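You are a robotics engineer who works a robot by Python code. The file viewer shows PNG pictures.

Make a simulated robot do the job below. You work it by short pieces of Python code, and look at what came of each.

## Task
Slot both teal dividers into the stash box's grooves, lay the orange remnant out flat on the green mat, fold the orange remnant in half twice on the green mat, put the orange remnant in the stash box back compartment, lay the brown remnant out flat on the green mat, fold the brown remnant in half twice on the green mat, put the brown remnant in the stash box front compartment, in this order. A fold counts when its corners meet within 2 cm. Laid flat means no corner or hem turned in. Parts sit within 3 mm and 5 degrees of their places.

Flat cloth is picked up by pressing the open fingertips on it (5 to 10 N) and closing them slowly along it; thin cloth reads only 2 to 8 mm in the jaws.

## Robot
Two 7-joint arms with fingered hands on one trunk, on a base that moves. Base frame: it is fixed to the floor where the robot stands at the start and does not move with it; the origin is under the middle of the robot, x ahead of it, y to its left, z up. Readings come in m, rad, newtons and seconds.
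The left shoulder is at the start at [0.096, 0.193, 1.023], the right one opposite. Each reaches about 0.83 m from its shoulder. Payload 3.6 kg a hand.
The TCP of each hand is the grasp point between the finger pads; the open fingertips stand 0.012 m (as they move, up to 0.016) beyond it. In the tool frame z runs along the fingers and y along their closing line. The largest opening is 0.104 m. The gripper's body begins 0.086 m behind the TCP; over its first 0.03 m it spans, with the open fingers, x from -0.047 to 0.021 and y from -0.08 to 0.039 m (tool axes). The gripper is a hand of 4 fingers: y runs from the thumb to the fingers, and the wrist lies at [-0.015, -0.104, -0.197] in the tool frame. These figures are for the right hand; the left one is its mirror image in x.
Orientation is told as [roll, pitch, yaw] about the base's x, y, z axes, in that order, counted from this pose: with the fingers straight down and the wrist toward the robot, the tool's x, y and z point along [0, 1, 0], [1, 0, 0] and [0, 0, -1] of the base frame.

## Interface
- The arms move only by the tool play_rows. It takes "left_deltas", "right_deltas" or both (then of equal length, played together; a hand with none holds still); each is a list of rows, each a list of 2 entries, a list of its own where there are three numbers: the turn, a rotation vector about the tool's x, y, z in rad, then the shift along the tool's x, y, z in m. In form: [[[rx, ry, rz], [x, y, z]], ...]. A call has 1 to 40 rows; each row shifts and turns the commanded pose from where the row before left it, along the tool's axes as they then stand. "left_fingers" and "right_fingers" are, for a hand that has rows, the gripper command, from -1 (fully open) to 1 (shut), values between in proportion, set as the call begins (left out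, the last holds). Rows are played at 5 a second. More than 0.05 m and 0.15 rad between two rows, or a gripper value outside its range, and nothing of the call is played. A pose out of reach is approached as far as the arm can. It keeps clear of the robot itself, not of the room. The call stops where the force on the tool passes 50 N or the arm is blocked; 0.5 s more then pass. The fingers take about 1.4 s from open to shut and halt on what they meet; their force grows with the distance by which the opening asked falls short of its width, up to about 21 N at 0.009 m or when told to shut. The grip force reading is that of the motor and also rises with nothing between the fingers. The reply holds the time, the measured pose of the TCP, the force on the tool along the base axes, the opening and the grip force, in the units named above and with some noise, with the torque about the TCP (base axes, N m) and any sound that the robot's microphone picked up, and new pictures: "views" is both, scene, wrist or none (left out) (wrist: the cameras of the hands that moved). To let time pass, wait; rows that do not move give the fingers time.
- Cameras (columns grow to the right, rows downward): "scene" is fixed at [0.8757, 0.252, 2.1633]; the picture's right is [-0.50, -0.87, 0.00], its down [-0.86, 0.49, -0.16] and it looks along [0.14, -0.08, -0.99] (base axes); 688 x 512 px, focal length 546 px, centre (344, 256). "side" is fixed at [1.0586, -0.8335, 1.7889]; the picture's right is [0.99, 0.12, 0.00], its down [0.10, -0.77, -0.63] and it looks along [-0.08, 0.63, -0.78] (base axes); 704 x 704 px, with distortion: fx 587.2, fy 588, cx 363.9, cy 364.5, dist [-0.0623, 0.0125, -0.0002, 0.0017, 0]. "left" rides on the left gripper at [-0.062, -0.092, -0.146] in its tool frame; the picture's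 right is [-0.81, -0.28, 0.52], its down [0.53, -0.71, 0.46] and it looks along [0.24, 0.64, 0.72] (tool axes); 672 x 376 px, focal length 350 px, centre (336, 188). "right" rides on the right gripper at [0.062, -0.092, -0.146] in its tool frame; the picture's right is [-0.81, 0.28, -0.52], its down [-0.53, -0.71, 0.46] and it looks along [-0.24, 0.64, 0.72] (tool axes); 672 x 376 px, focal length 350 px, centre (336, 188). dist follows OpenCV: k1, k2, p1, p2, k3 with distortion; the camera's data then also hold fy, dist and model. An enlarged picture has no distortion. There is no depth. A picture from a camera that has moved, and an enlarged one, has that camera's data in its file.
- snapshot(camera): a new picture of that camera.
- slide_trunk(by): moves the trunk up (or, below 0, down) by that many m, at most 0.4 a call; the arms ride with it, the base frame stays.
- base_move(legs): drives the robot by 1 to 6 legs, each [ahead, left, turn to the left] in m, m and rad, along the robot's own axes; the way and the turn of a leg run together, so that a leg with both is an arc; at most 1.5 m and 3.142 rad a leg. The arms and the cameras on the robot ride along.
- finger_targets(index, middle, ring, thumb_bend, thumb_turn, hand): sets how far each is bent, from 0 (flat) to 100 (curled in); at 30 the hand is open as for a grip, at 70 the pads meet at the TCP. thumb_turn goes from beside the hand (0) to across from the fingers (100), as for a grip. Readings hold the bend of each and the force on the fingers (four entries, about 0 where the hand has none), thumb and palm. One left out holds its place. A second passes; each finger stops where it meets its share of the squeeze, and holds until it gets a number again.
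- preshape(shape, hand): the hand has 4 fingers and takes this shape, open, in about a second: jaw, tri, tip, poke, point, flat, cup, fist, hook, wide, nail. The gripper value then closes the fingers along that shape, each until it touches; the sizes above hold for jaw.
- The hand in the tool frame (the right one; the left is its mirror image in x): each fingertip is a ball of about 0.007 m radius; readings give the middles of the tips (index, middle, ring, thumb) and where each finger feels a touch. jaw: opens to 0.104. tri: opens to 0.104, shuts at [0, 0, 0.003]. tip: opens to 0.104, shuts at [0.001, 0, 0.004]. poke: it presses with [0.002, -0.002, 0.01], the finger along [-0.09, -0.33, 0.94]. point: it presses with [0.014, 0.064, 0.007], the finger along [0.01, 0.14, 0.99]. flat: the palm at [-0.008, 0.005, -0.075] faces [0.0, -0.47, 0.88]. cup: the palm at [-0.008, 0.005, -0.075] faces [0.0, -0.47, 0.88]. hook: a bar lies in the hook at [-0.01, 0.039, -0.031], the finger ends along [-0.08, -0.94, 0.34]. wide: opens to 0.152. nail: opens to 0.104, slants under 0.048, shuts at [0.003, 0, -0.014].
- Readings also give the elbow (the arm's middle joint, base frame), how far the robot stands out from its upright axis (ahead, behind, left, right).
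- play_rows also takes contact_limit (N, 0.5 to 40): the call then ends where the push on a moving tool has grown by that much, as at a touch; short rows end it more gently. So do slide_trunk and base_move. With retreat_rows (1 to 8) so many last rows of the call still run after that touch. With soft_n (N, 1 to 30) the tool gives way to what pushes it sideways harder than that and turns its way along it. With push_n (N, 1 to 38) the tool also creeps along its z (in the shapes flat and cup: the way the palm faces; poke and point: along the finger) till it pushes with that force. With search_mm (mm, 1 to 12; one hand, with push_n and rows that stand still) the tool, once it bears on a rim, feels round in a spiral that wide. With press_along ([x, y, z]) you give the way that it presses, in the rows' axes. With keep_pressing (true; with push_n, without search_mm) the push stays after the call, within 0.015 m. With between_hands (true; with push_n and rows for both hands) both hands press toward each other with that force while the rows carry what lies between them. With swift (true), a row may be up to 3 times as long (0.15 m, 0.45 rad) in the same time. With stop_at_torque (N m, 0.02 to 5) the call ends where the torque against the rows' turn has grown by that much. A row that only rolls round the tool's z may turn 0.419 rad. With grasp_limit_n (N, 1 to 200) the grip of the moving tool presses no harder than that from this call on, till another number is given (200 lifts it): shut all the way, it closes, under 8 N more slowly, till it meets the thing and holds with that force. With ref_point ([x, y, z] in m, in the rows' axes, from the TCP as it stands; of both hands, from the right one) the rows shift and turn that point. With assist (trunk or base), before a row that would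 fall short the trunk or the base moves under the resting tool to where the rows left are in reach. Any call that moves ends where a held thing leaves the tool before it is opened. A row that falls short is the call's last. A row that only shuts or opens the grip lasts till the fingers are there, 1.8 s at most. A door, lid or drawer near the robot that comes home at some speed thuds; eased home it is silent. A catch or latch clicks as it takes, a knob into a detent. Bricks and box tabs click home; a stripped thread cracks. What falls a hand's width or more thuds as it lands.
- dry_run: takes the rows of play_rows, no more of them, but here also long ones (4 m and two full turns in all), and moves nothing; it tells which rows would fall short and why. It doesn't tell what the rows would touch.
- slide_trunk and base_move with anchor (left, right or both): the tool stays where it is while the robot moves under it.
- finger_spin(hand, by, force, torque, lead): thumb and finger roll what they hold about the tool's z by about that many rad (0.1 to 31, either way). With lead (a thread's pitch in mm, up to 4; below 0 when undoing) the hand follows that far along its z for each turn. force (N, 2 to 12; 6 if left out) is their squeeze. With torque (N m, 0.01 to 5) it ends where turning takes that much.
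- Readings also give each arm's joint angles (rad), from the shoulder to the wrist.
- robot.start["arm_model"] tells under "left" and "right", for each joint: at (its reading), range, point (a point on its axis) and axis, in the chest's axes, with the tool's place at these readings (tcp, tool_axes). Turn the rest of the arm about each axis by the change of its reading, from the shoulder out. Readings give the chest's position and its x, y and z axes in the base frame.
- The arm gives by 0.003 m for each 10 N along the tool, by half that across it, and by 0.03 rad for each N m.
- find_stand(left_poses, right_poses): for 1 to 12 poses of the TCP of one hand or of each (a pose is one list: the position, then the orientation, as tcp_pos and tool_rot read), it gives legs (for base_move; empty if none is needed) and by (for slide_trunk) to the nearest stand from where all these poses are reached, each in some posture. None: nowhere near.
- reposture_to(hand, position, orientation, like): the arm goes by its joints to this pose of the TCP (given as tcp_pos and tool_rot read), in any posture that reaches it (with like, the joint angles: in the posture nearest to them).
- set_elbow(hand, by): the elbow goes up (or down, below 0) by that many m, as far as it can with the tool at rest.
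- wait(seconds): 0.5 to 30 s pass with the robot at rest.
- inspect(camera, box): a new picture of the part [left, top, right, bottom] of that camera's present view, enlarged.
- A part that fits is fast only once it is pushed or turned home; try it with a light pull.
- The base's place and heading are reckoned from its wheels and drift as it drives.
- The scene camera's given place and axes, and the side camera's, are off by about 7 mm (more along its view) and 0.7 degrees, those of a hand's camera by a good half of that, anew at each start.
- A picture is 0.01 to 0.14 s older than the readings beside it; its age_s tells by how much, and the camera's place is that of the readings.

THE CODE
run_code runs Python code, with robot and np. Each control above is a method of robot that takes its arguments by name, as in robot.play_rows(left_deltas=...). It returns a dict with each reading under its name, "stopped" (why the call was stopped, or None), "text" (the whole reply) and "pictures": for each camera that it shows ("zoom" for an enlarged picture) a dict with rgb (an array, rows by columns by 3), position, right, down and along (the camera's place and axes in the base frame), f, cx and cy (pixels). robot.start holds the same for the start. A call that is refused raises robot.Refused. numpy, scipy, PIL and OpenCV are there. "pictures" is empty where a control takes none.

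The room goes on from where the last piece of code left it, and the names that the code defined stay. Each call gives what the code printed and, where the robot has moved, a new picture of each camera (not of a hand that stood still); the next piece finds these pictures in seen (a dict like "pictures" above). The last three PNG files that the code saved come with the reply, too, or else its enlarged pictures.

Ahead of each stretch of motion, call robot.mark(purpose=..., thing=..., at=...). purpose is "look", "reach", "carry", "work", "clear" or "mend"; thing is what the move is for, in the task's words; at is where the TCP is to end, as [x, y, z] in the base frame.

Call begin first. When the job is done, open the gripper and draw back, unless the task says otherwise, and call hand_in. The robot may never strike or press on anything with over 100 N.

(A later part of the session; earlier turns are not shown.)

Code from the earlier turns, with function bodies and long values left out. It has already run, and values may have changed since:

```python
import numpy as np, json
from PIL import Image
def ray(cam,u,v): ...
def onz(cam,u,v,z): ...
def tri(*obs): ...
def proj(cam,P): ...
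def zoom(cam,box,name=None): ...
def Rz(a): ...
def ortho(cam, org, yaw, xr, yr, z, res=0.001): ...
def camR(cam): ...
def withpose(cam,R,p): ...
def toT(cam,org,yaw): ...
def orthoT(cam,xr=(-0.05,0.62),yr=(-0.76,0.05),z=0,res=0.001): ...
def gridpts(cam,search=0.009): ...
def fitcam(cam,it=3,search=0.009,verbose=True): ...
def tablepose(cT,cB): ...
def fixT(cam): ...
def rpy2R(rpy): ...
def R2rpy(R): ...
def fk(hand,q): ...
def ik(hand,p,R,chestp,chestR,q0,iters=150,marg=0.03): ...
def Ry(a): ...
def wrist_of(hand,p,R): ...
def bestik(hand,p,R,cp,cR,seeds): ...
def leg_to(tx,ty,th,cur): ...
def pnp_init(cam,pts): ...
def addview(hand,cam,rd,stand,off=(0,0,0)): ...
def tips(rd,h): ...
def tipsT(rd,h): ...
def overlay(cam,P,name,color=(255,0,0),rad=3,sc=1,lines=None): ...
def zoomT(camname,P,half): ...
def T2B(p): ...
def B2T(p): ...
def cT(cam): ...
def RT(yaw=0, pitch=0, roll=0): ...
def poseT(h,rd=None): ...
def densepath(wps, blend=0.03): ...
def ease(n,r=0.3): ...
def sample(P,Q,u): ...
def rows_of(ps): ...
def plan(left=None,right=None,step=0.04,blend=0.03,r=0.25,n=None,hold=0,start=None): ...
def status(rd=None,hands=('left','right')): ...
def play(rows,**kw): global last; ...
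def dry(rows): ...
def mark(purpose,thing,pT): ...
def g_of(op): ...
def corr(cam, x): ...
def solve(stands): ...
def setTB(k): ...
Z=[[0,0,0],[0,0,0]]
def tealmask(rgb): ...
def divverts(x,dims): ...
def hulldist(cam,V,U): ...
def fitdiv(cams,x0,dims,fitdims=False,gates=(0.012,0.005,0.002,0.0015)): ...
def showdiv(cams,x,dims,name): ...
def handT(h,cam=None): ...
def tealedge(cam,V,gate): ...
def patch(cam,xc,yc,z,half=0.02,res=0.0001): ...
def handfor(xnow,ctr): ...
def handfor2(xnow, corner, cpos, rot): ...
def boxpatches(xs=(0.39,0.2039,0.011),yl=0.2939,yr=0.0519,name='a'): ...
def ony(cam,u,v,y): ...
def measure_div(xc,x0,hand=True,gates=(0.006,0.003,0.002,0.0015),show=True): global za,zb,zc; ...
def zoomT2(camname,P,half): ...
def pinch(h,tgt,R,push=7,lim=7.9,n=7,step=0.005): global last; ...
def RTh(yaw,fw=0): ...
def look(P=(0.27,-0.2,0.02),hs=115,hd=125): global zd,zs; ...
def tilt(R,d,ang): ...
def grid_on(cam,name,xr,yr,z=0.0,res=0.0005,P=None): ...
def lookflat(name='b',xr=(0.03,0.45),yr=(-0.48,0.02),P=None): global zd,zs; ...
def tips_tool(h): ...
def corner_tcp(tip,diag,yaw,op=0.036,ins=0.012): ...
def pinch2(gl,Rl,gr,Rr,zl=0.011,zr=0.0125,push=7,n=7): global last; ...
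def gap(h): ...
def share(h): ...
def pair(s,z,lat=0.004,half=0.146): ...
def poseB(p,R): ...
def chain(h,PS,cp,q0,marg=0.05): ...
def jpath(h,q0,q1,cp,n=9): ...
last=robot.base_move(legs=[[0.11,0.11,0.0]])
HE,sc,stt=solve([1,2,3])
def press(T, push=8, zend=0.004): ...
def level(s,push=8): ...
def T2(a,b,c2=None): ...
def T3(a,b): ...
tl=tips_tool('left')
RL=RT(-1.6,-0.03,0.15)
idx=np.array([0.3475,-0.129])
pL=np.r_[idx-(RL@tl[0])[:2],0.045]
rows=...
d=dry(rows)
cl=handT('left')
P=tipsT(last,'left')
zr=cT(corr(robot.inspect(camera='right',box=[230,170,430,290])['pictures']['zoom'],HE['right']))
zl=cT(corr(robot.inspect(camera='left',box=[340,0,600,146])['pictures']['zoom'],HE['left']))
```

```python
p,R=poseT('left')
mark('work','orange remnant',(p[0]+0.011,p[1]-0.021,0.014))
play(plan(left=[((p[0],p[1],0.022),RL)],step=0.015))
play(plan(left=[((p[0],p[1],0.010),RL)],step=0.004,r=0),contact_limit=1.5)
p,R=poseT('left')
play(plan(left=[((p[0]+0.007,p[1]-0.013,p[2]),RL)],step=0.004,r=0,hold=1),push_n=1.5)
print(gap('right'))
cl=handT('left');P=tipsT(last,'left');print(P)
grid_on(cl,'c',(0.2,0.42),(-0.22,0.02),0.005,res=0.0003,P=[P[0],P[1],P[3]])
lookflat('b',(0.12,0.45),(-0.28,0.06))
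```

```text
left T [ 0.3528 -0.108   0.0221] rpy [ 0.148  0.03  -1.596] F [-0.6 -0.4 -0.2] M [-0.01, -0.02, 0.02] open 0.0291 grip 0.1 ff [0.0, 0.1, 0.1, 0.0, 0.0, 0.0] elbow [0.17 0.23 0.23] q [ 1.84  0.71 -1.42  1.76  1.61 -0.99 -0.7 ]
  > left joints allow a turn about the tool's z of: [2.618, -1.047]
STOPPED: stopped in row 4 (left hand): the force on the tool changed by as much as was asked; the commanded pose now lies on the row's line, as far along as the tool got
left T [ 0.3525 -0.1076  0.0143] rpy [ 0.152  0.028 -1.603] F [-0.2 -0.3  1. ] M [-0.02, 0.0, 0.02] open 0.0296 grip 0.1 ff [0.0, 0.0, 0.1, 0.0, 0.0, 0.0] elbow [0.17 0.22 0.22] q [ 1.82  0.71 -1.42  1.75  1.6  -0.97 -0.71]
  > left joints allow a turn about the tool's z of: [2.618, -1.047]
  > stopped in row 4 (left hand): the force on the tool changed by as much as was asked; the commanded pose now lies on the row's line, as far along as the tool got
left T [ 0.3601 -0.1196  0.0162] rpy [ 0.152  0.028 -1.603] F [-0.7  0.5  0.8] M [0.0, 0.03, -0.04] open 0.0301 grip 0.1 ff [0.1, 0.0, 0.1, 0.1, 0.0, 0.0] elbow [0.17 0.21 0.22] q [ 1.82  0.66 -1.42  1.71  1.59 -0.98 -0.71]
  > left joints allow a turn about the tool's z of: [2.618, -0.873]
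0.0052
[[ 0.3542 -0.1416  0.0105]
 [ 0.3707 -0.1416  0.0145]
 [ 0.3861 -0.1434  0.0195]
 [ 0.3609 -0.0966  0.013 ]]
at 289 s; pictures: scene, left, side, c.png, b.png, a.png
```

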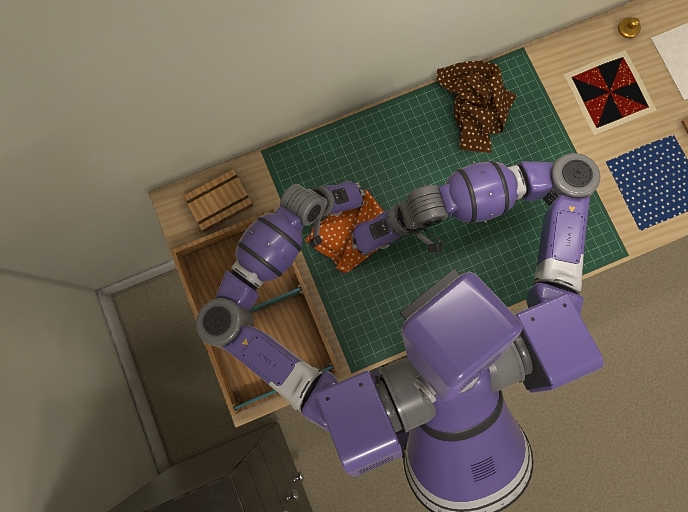

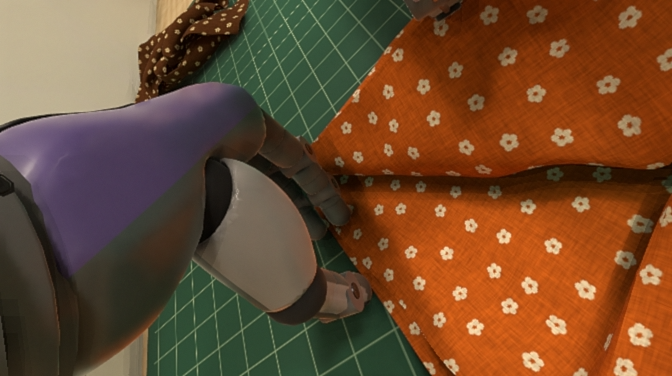

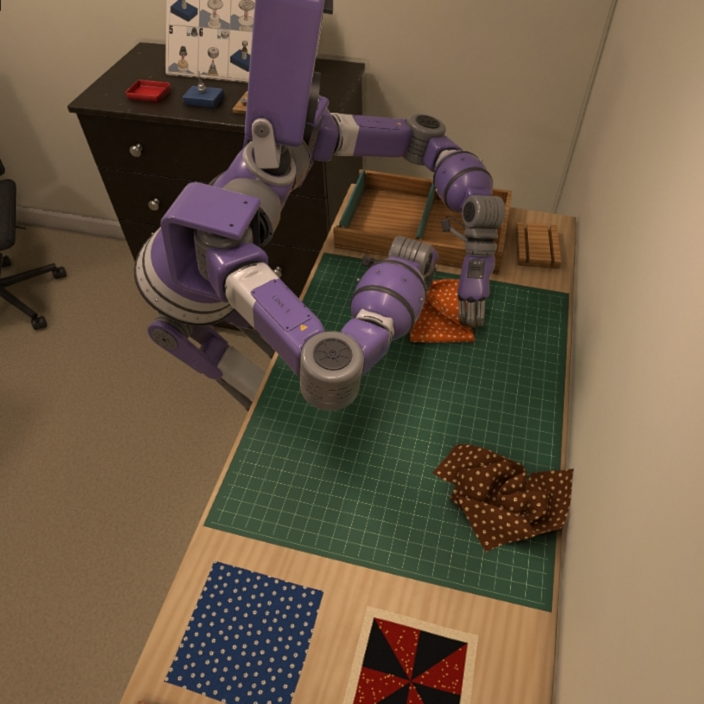

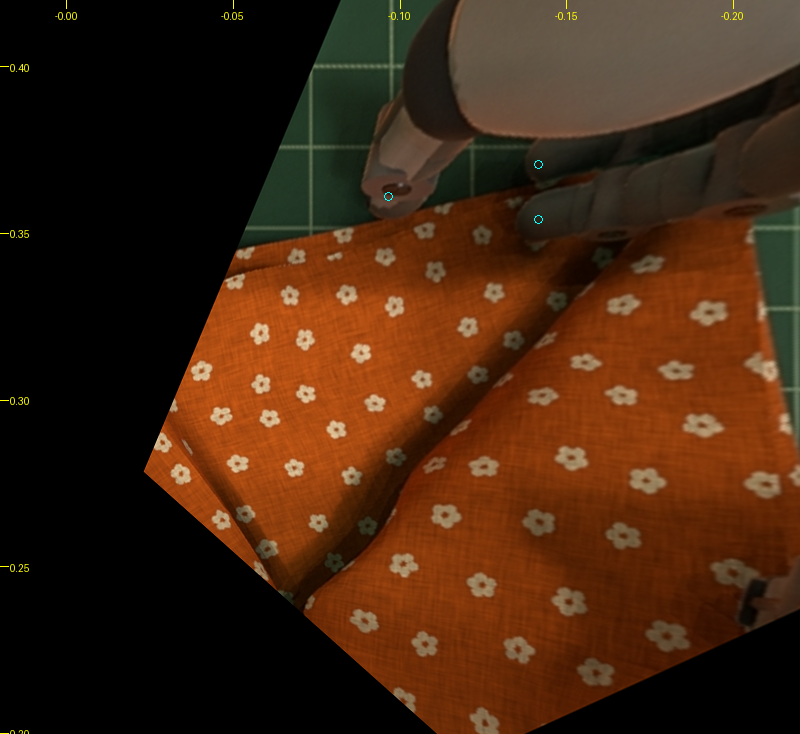

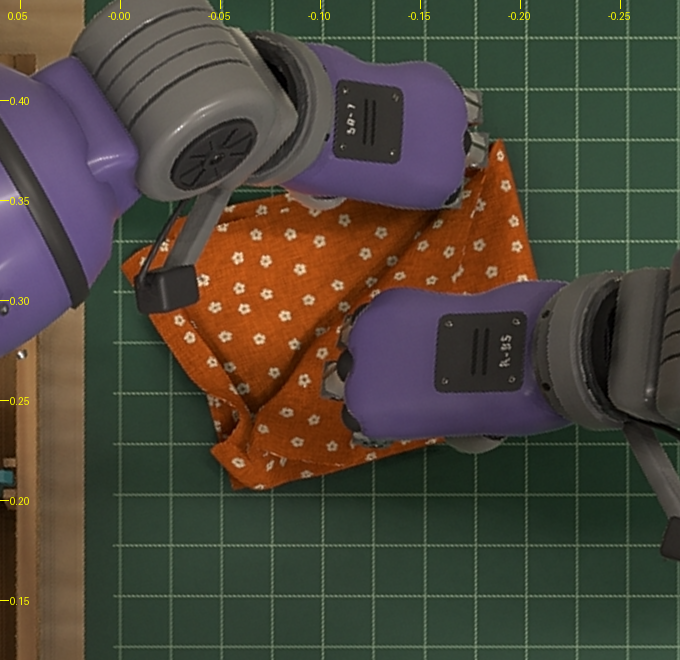

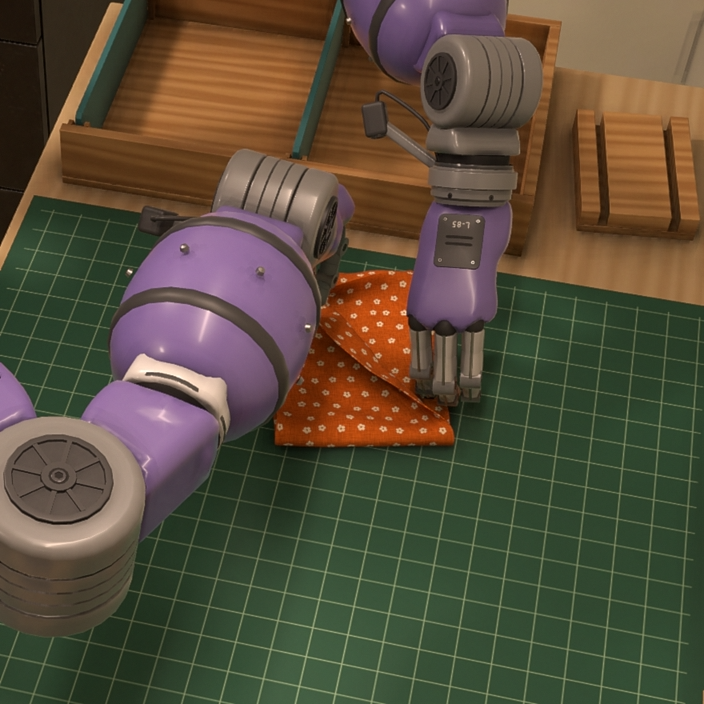

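```python
RL=RT(-1.36,0.0,0.0)
idx=np.array([0.335,-0.130]);off=RL@np.array([-0.006,0.033,0.004]);pL=np.r_[idx-off[:2],0.022]
print(pL, 'cam',pL+RL@np.array([-0.062,-0.092,-0.146]))
p,R=poseT('left')
mark('work','orange remnant',(pL[0],pL[1],0.014))
play(plan(left=[((p[0]-0.002,p[1]+0.002,0.030),R)],step=0.01,r=0))
play(plan(left=[((pL[0],pL[1],0.030),RL),(pL,RL)],step=0.008,blend=0.008),left_fingers=g_of(0.05))
cl=handT('left');P=tipsT(last,'left');print(P)
grid_on(cl,'c',(0.2,0.42),(-0.22,0.02),0.005,res=0.0003,P=[P[0],P[1],P[3]])
lookflat('b',(0.12,0.45),(-0.28,0.06))
```

```text
[ 0.334  -0.0965  0.022 ] cam [ 0.2541 -0.0195  0.168 ]
left T [ 0.3579 -0.1157  0.0279] rpy [ 0.152  0.028 -1.603] F [ 0.2 -0.6  0.2] M [-0.02, -0.02, 0.0] open 0.0303 grip 0.1 ff [0.1, 0.0, 0.0, 0.1, 0.1, 0.1] elbow [0.17 0.22 0.23] q [ 1.84  0.68 -1.41  1.74  1.6  -1.   -0.69]
  > left joints allow a turn about the tool's z of: [2.618, -1.047]
left T [ 0.3334 -0.0982  0.0209] rpy [ 0.002 -0.002 -1.361] F [-0.1  0.2 -0.2] M [0.01, 0.02, -0.02] open 0.0503 grip 0.1 ff [0.1, 0.1, 0.0, 0.0, 0.0, 0.0] elbow [0.15 0.24 0.23] q [ 1.8   0.77 -1.4   1.83  1.58 -0.97 -0.41]
  > left joints allow a turn about the tool's z of: [2.793, -1.047]
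[[ 0.3339 -0.1311  0.0166]
 [ 0.3515 -0.1273  0.0179]
 [ 0.3665 -0.1238  0.0211]
 [ 0.3259 -0.0654  0.0177]]
at 294 s; pictures: scene, left, side, c.png, b.png, a.png
```

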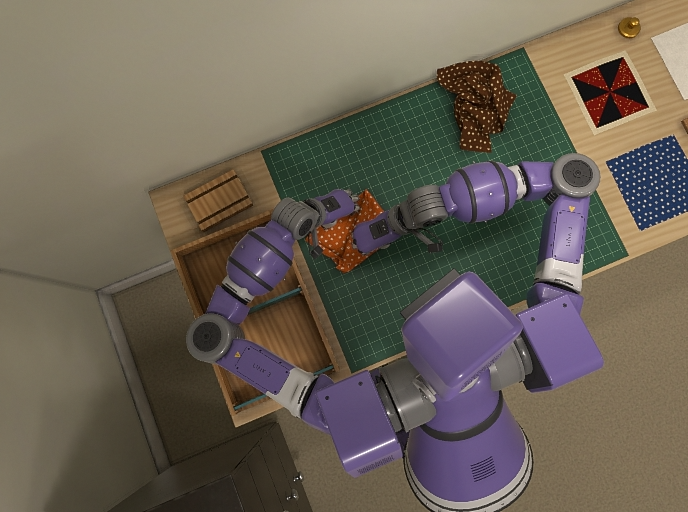

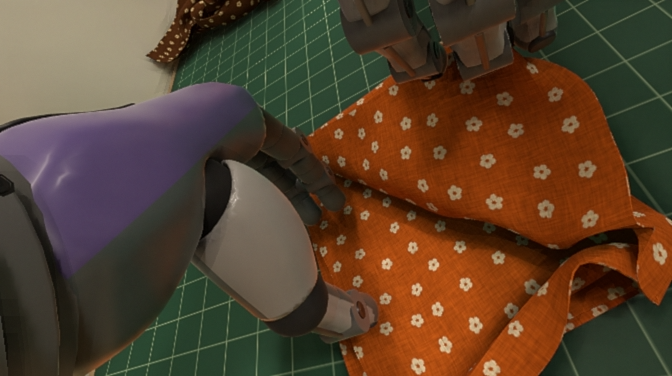

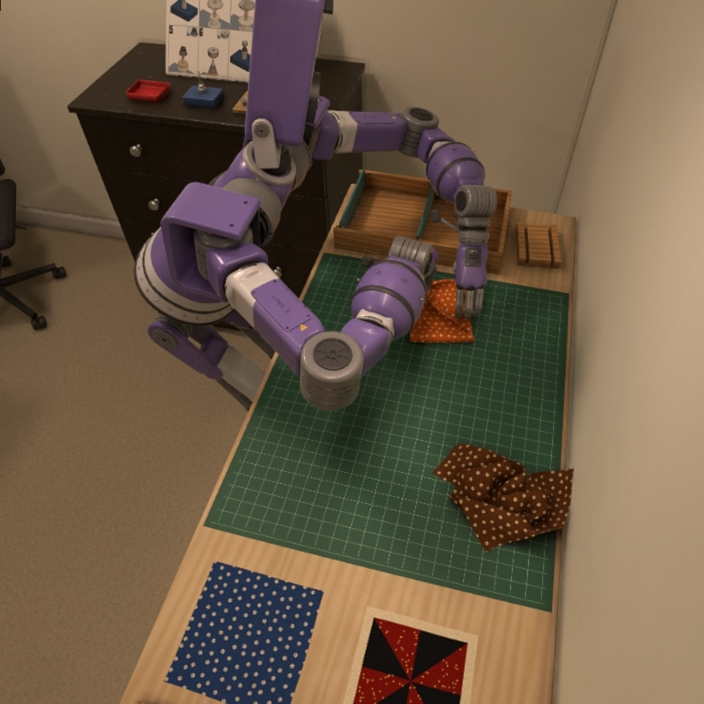

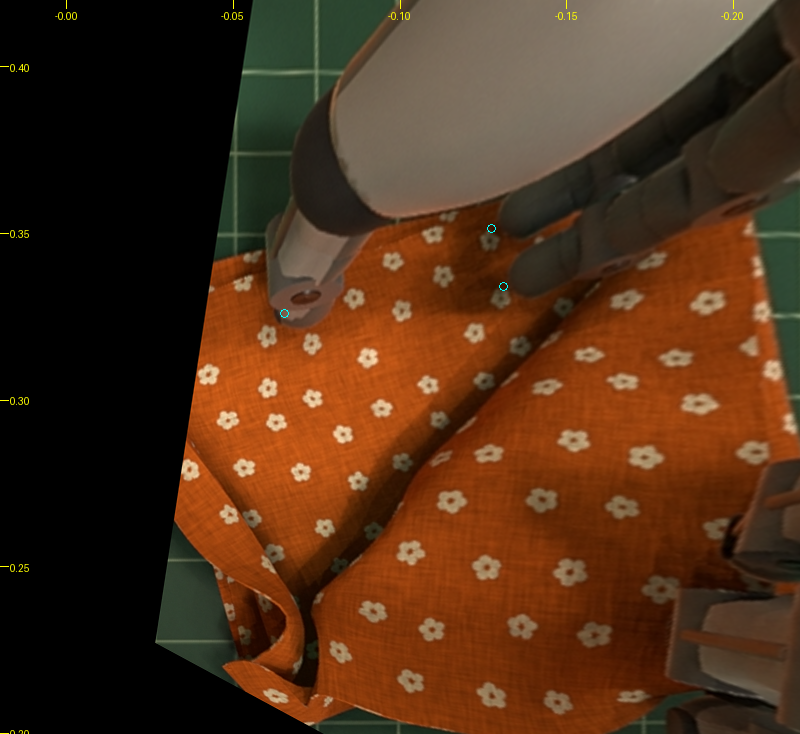

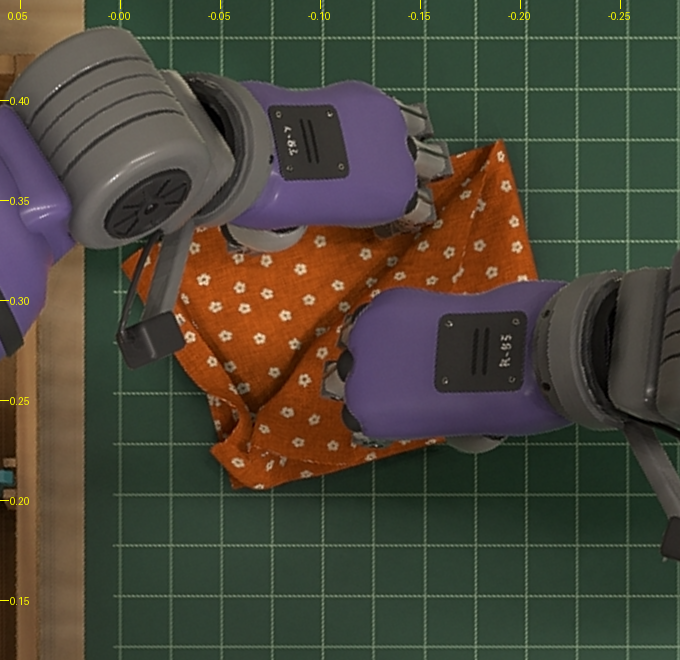

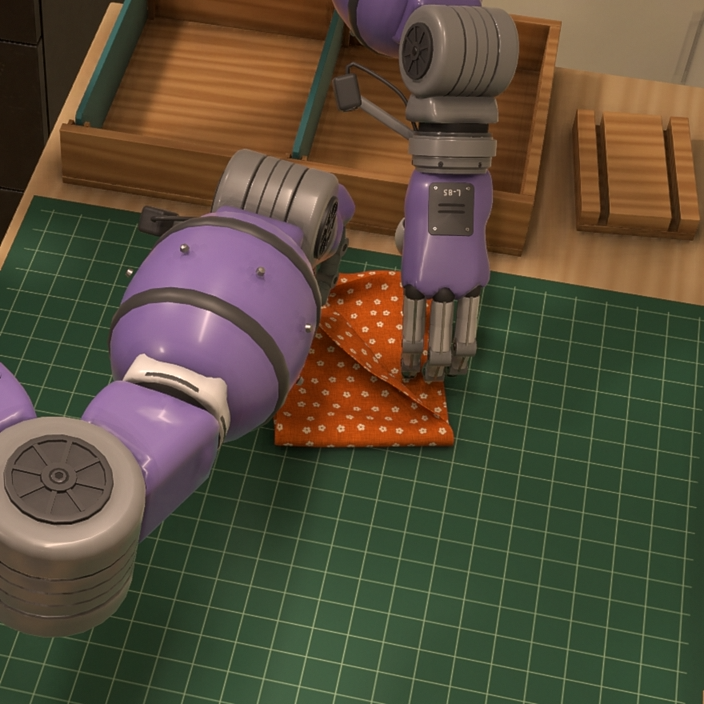

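```python
p,R=poseT('left')
play(plan(left=[((pL[0],pL[1],0.008),RL)],step=0.004,r=0),contact_limit=2.5)
play({'left_deltas':[Z]*2},push_n=4);print(share('left'))
play({'left_deltas':[[[0,0,0],[0,0.013/3,0]]]*3+[Z]},push_n=4,left_fingers=g_of(0.024),grasp_limit_n=7.9)
print(share('left'),gap('right'))
cl=handT('left');P=tipsT(last,'left');print(P)
grid_on(cl,'c',(0.2,0.42),(-0.22,0.02),0.005,res=0.0003,P=[P[0],P[1],P[3]])
lookflat('b',(0.12,0.45),(-0.28,0.06))
```

```text
STOPPED: stopped in row 4 (left hand): the force on the tool changed by as much as was asked; the commanded pose now lies on the row's line, as far along as the tool got
left T [ 0.3322 -0.0976  0.0138] rpy [ 0.002 -0.002 -1.353] F [0.2 0.4 1.9] M [0.0, -0.03, -0.02] open 0.0501 grip 0.0 ff [0.0, 0.1, 0.1, 0.0, 0.0, 0.0] elbow [0.15 0.24 0.22] q [ 1.78  0.78 -1.4   1.82  1.56 -0.95 -0.4 ]
  > left joints allow a turn about the tool's z of: [2.793, -1.047]
  > stopped in row 4 (left hand): the force on the tool changed by as much as was asked; the commanded pose now lies on the row's line, as far along as the tool got
left T [ 0.3324 -0.0977  0.0134] rpy [ 0.002 -0.004 -1.353] F [-0.1  0.3  4.8] M [-0.04, -0.01, 0.01] open 0.0501 grip 0.1 ff [0.1, 0.0, 0.1, 0.0, 0.0, 0.1] elbow [0.15 0.24 0.22] q [ 1.78  0.78 -1.4   1.82  1.56 -0.95 -0.4 ]
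  > left joints allow a turn about the tool's z of: [2.793, -1.047]
(0.0085, 4.8)
left T [ 0.336  -0.111   0.0133] rpy [ 0.002 -0.004 -1.353] F [-0.4 -1.3  2.6] M [-0.08, 0.04, 0.01] open 0.0242 grip 5.5 ff [0.0, 0.1, 0.0, 0.1, 0.0, 0.0] elbow [0.16 0.23 0.22] q [ 1.78  0.74 -1.4   1.8   1.54 -0.95 -0.38]
  > left joints allow a turn about the tool's z of: [2.793, -0.873]
(0.0292, 2.6) 0.0051
[[ 0.334  -0.1283  0.0104]
 [ 0.351  -0.1273  0.0095]
 [ 0.3657 -0.1209  0.0129]
 [ 0.3324 -0.0996  0.012 ]]
at 298 s; pictures: scene, left, side, c.png, b.png, a.png
```

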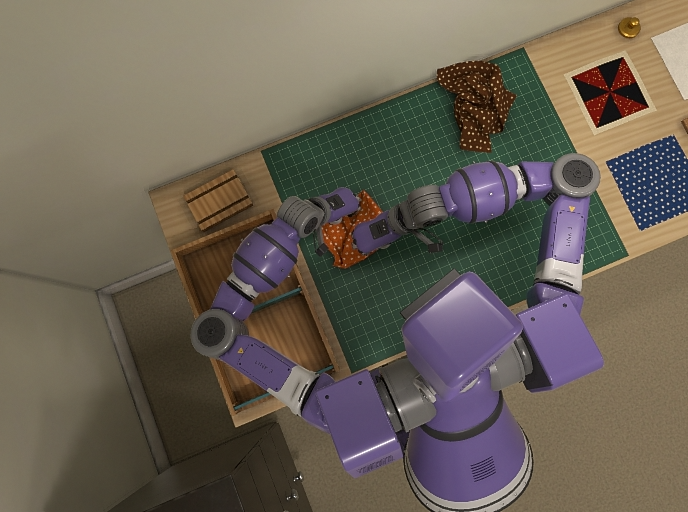

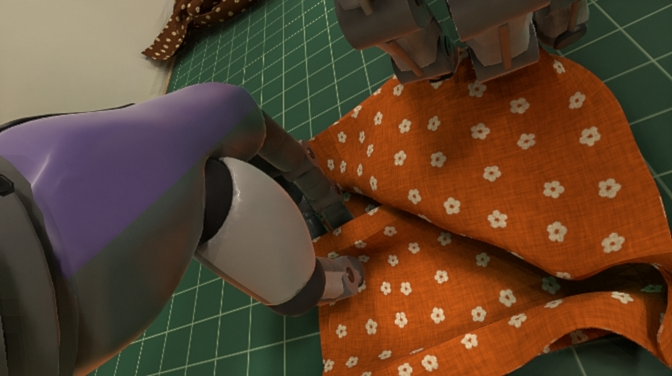

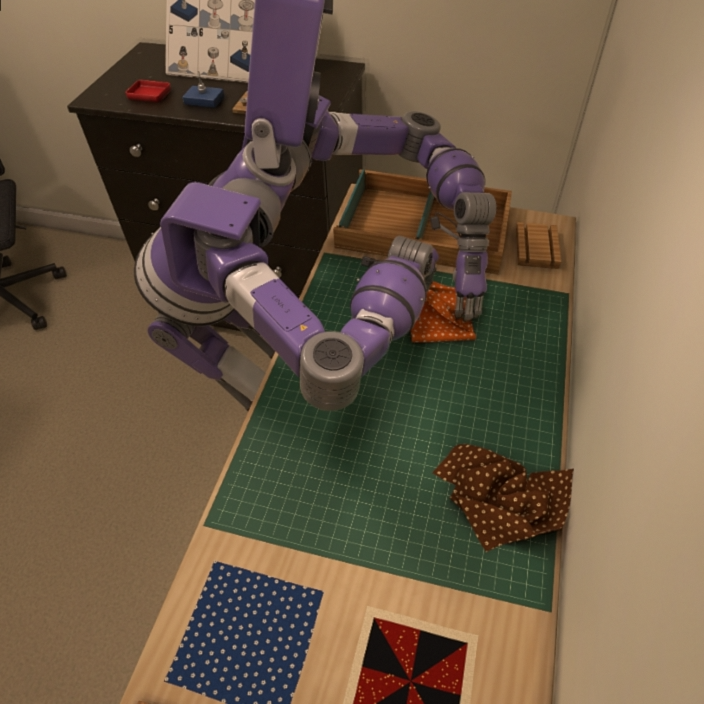

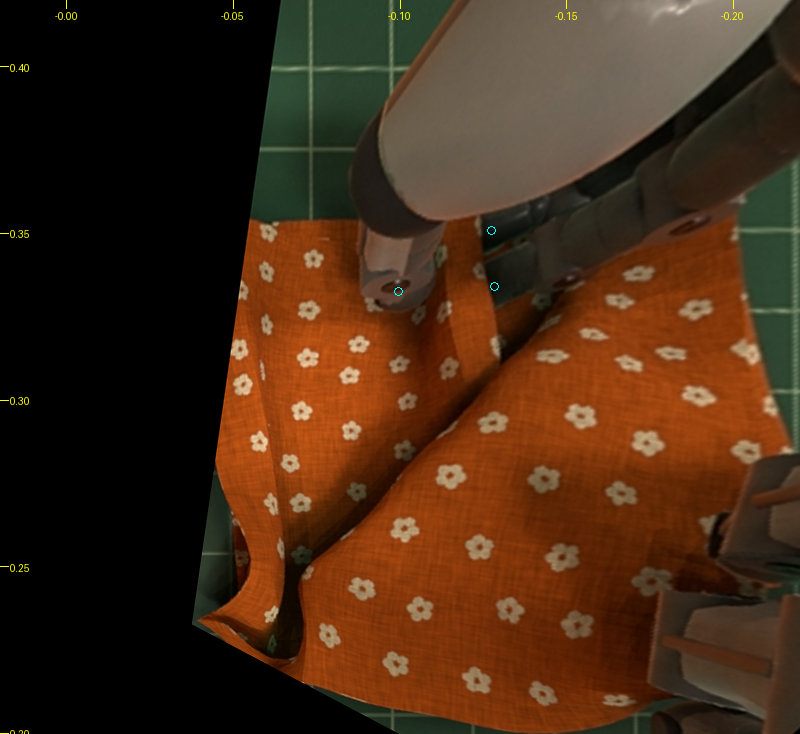

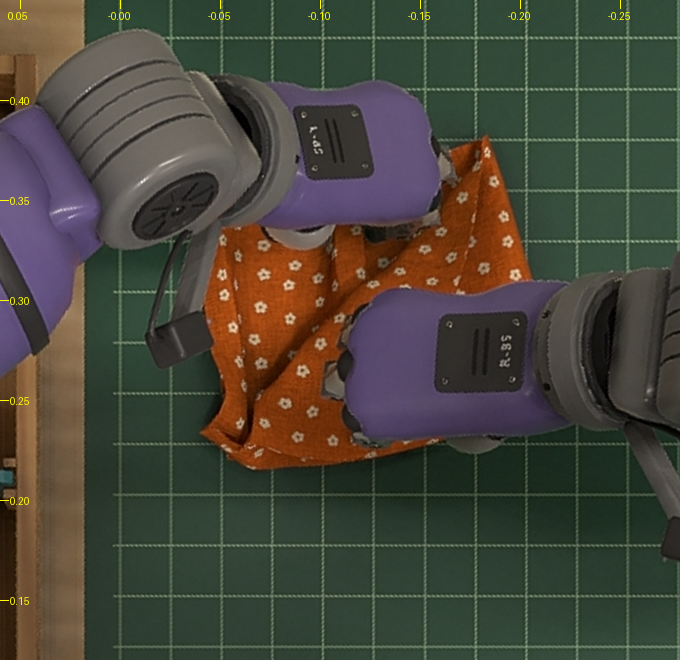

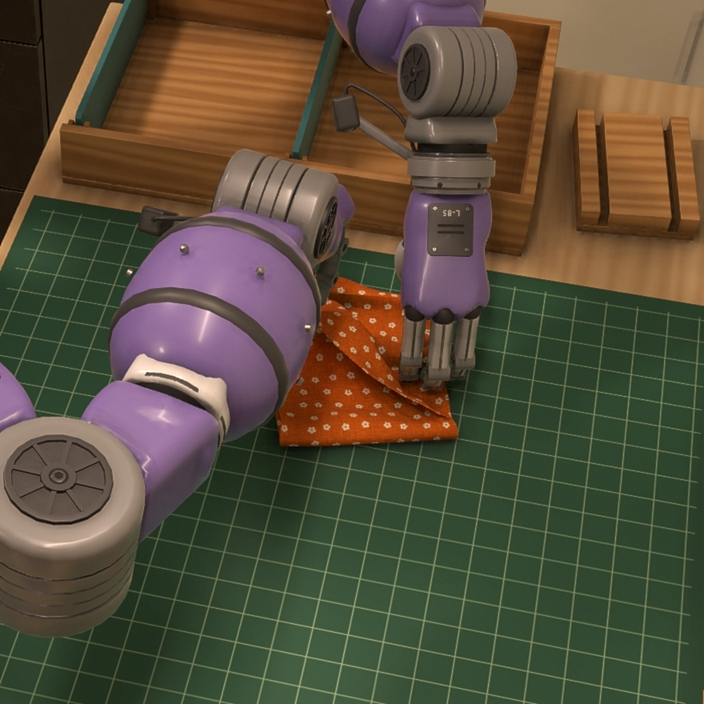

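```python
z1=zoomT('side',(0.33,-0.09,0),55);Image.fromarray(z1['rgb']).save('a.png')
zl=cT(corr(robot.inspect(camera='left',box=[260,190,592,376])['pictures']['zoom'],HE['left']))
Image.fromarray(zl['rgb']).save('l.png')
cr=handT('right');Image.fromarray(cr['rgb']).resize((1008,564)).save('r.png')
```

```text
at 298 s; pictures: a.png, l.png, r.png
```

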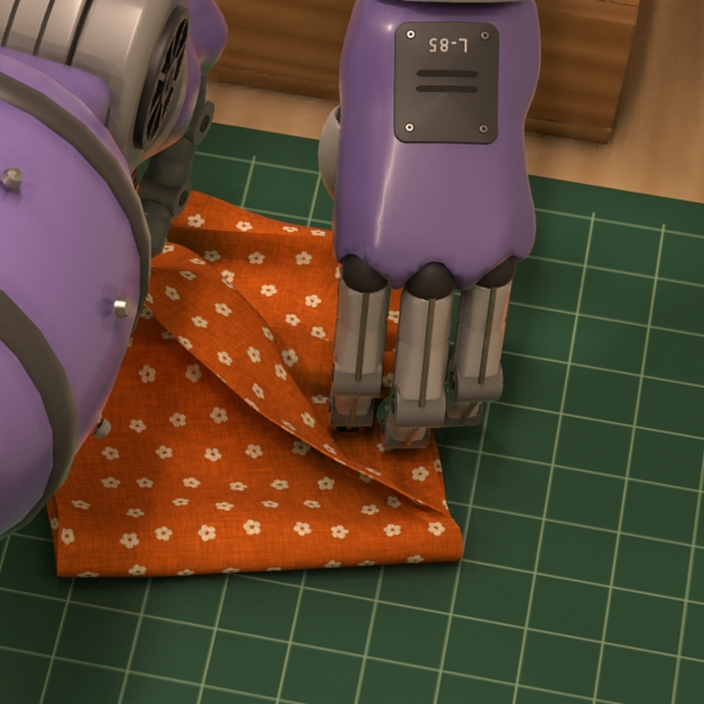

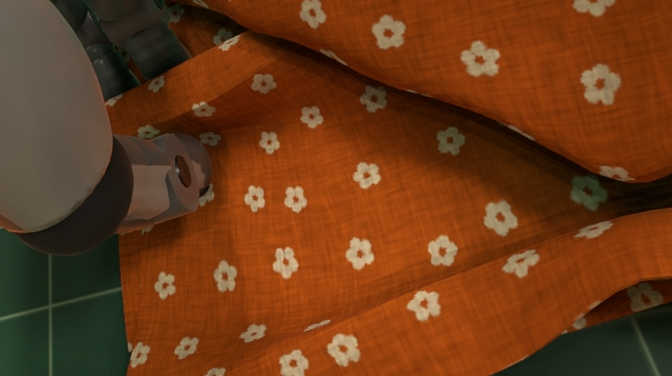

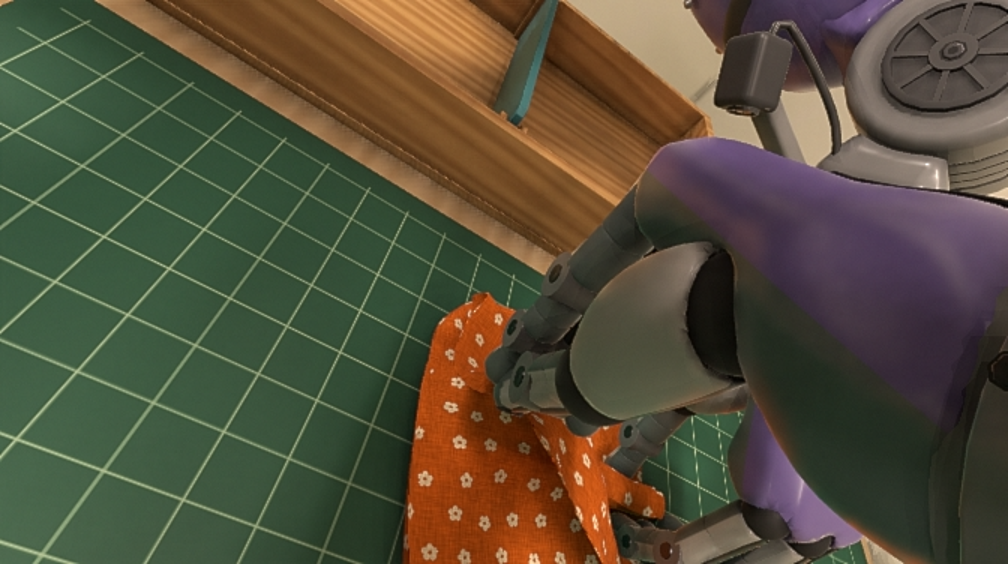

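```python
p,R=poseT('left')
tgt=(0.345,0.075,0.135)
rows=plan(left=[((p[0]+0.003,p[1],0.065),R),((0.36,-0.02,0.12),RT(-1.45,0.1)),(tgt,RT(-1.45,0.15))],step=0.025,blend=0.03)
d=dry(rows);print(d['text'][:60])
if 'every row' in d['text']:
    mark('clear','orange remnant',tgt)
    play(rows)
    lookflat('b',(0.12,0.45),(-0.28,0.06))
    zl=cT(corr(robot.inspect(camera='left',box=[280,100,600,280])['pictures']['zoom'],HE['left']))
    Image.fromarray(zl['rgb']).save('l.png')
    print(gap('right'))
```

```text
13 rows: every row is in reach
left fingertips at the last pose, as now bent (base frame): [[1.178, 0.266, 0.954], [1.195, 0.265, 0.954], [1.211, 0.27, 0.956], [1.184, 0.295, 0.95]]
every row is in reach
left fingertips at the last pose, as n
STOPPED: stopped in row 3 (left hand): the held thing left the tool; the commanded pose is now the measured one
left T [ 0.3374 -0.1105  0.0236] rpy [ 0.002 -0.002 -1.353] F [-0.6  0.   1.2] M [0.03, 0.04, -0.01] open 0.0227 grip 0.1 ff [0.1, 0.0, 0.1, 0.1, 0.1, 0.1] elbow [0.16 0.23 0.22] q [ 1.79  0.74 -1.38  1.81  1.55 -0.98 -0.37]
  > left joints allow a turn about the tool's z of: [2.793, -1.047]
  > stopped in row 3 (left hand): the held thing left the tool; the commanded pose is now the measured one
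0.0051
at 299 s; pictures: scene, left, side, b.png, a.png, l.png
```

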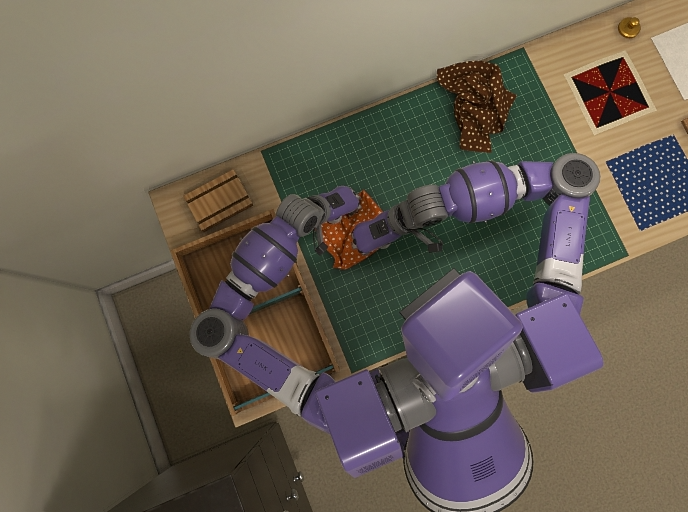

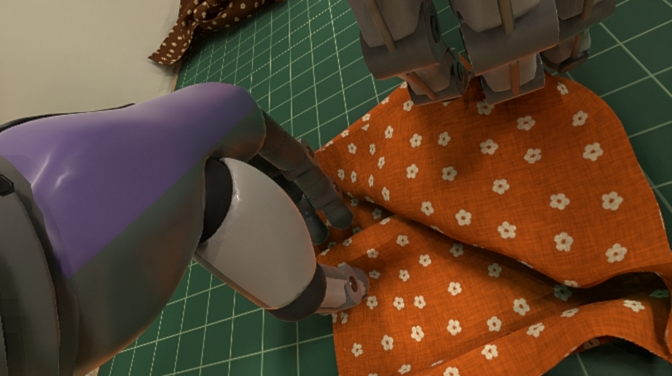

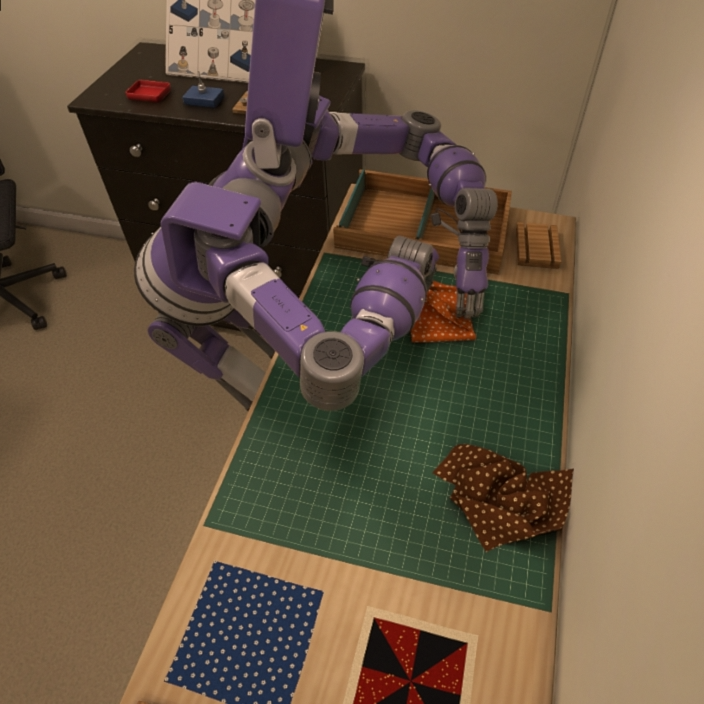

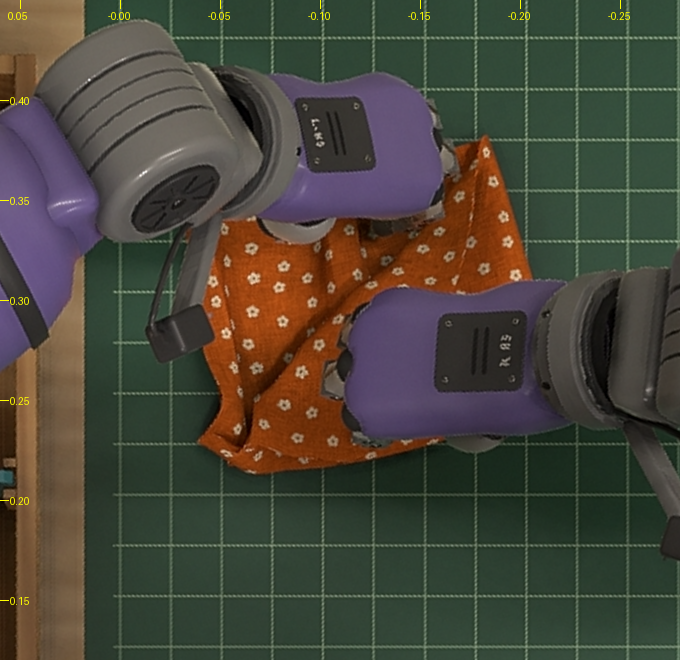

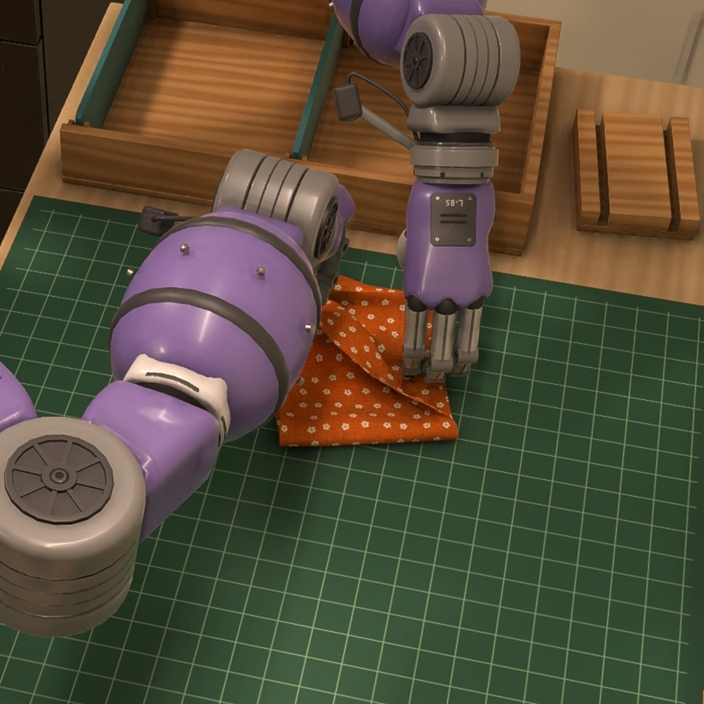

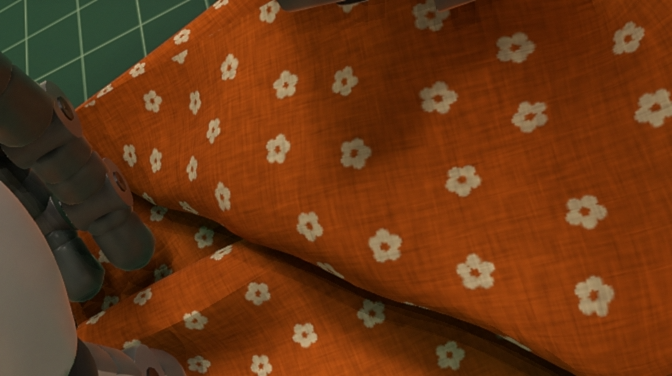

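```python
p,R=poseT('left')
rows=plan(left=[((p[0]+0.003,p[1],0.065),R),((0.36,-0.02,0.12),RT(-1.45,0.1)),(tgt,RT(-1.45,0.15))],step=0.025,blend=0.03)
play(rows)
lookflat('b',(0.12,0.45),(-0.28,0.06))
zl=cT(corr(robot.inspect(camera='left',box=[280,100,600,280])['pictures']['zoom'],HE['left']))
Image.fromarray(zl['rgb']).save('l.png')
print(gap('right'))
```

```text
left T [0.3452 0.0749 0.1348] rpy [ 0.    -0.146 -1.455] F [-0.5  0.9 -0.1] M [-0.02, 0.02, 0.0] open 0.0227 grip 0.0 ff [0.0, 0.1, 0.0, 0.0, 0.0, 0.0] elbow [0.08 0.31 0.26] q [ 1.82  1.12 -1.1   1.63  2.11 -1.32 -1.  ]
  > left joints allow a turn about the tool's z of: [2.269, -3.665]
0.0051
at 302 s; pictures: scene, left, side, b.png, a.png, l.png
```

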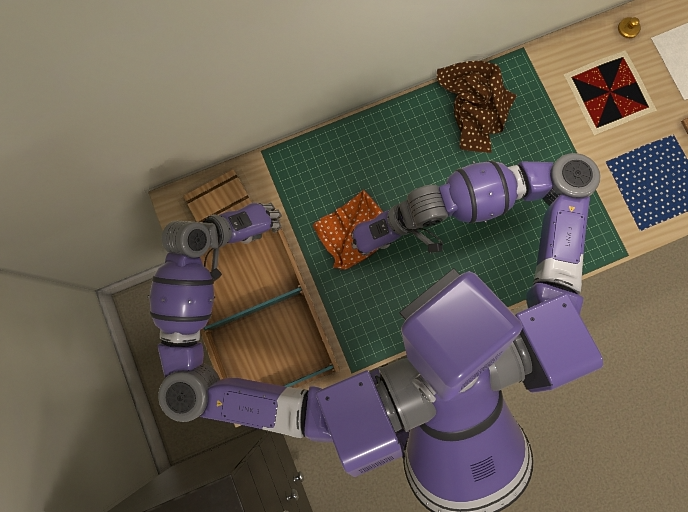

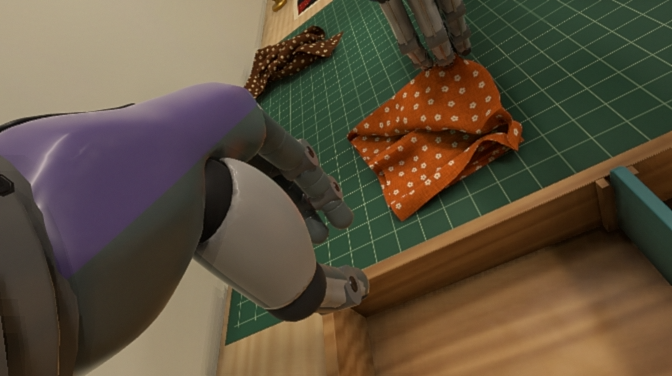

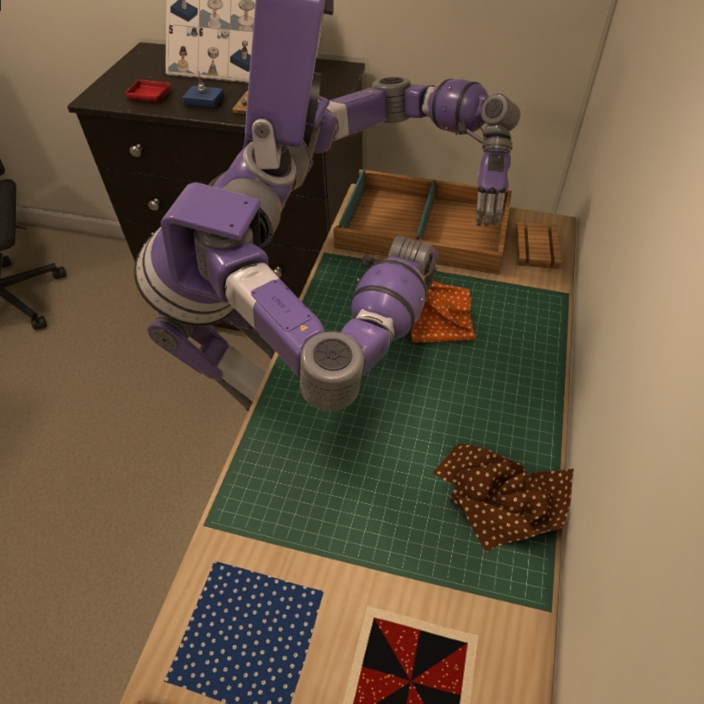

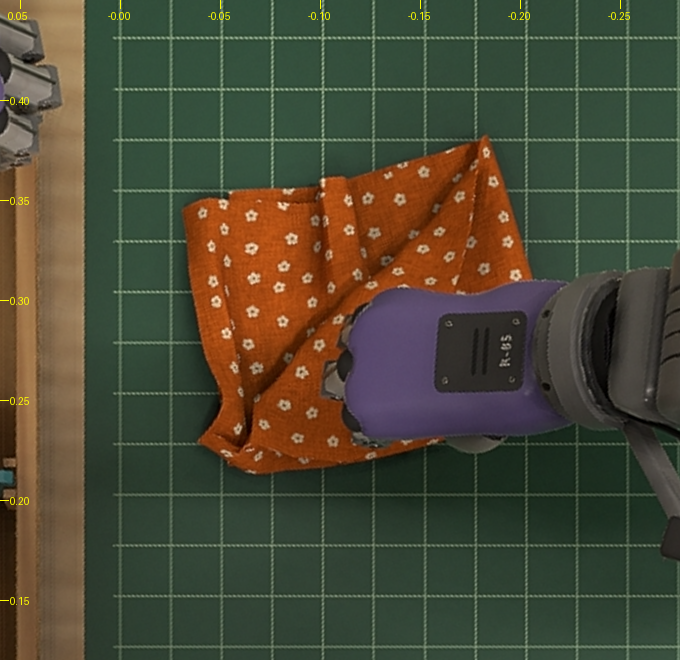

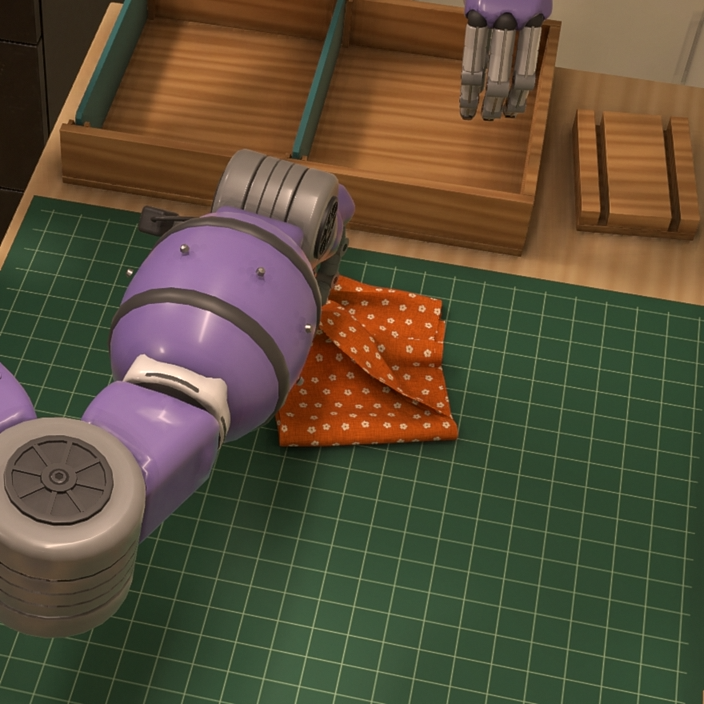

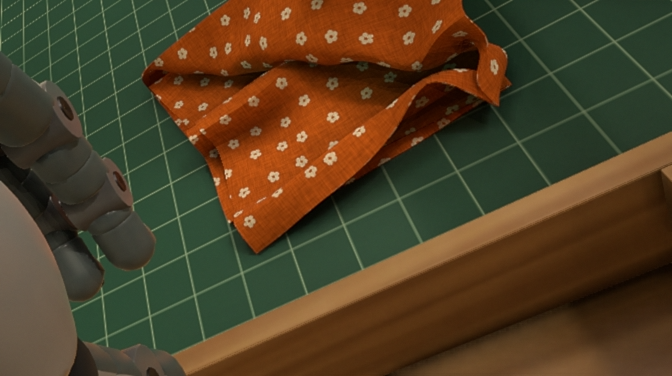

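```python
RL=RT(-1.7,-0.02,0.0)
pL=np.array([0.331,-0.056,0.024])
rows=plan(left=[((0.333,-0.045,0.06),RL),(pL,RL)],step=0.03,blend=0.03)
d=dry(rows);print(d['text'][:40])
if 'every row' in d['text']:
    mark('mend','orange remnant',(0.312,-0.029,0.014))
    play(rows)
    play(plan(left=[((pL[0],pL[1],0.008),RL)],step=0.004,r=0),contact_limit=2.0)
    p,R=poseT('left')
    play(plan(left=[((p[0]-0.020,p[1]+0.027,p[2]),RT(-1.45,-0.02))],step=0.008,r=0,hold=1),push_n=2.5)
    print(gap('right'))
    lookflat('b',(0.12,0.45),(-0.28,0.06))
```

```text
8 rows: every row is in reach
left fingertips at the last pose, as now bent (base frame): [[1.141, 0.137, 0.84], [1.158, 0.132, 0.84], [1.173, 0.128, 0.844], [1.157, 0.173, 0.842]]
every row is in reach
left fingertips at
left T [ 0.3306 -0.0562  0.0243] rpy [ 0.001  0.02  -1.696] F [ 0.8 -0.6  0.3] M [0.01, -0.02, 0.0] open 0.0227 grip 0.1 ff [0.0, 0.1, 0.1, 0.0, 0.0, 0.0] elbow [0.15 0.24 0.22] q [ 1.77  0.78 -1.3   1.7   1.81 -1.2  -0.91]
  > left joints allow a turn about the tool's z of: [2.443, -1.92]
STOPPED: stopped in row 5 (left hand): the force on the tool changed by as much as was asked; the commanded pose now lies on the row's line, as far along as the tool got
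left T [ 0.3306 -0.0552  0.0146] rpy [ 0.001  0.017 -1.695] F [-0.  -0.5  0.1] M [-0.06, 0.06, -0.01] open 0.0227 grip 0.1 ff [0.1, 0.0, 0.0, 0.0, 0.0, 0.0] elbow [0.15 0.25 0.22] q [ 1.75  0.78 -1.3   1.68  1.8  -1.18 -0.93]
  > left joints allow a turn about the tool's z of: [2.443, -1.92]
  > stopped in row 5 (left hand): the force on the tool changed by as much as was asked; the commanded pose now lies on the row's line, as far along as the tool got
left T [ 0.3104 -0.0291  0.0139] rpy [-0.001  0.016 -1.457] F [ 0.5 -0.5  1.9] M [-0.03, 0.0, 0.02] open 0.0242 grip 0.0 ff [0.0, 0.0, 0.0, 0.1, 0.0, 0.1] elbow [0.11 0.28 0.22] q [ 1.7   0.95 -1.3   1.88  1.7  -1.05 -0.67]
  > left joints allow a turn about the tool's z of: [2.793, -1.92]
0.0051
at 309 s; pictures: scene, left, side, b.png, a.png
```

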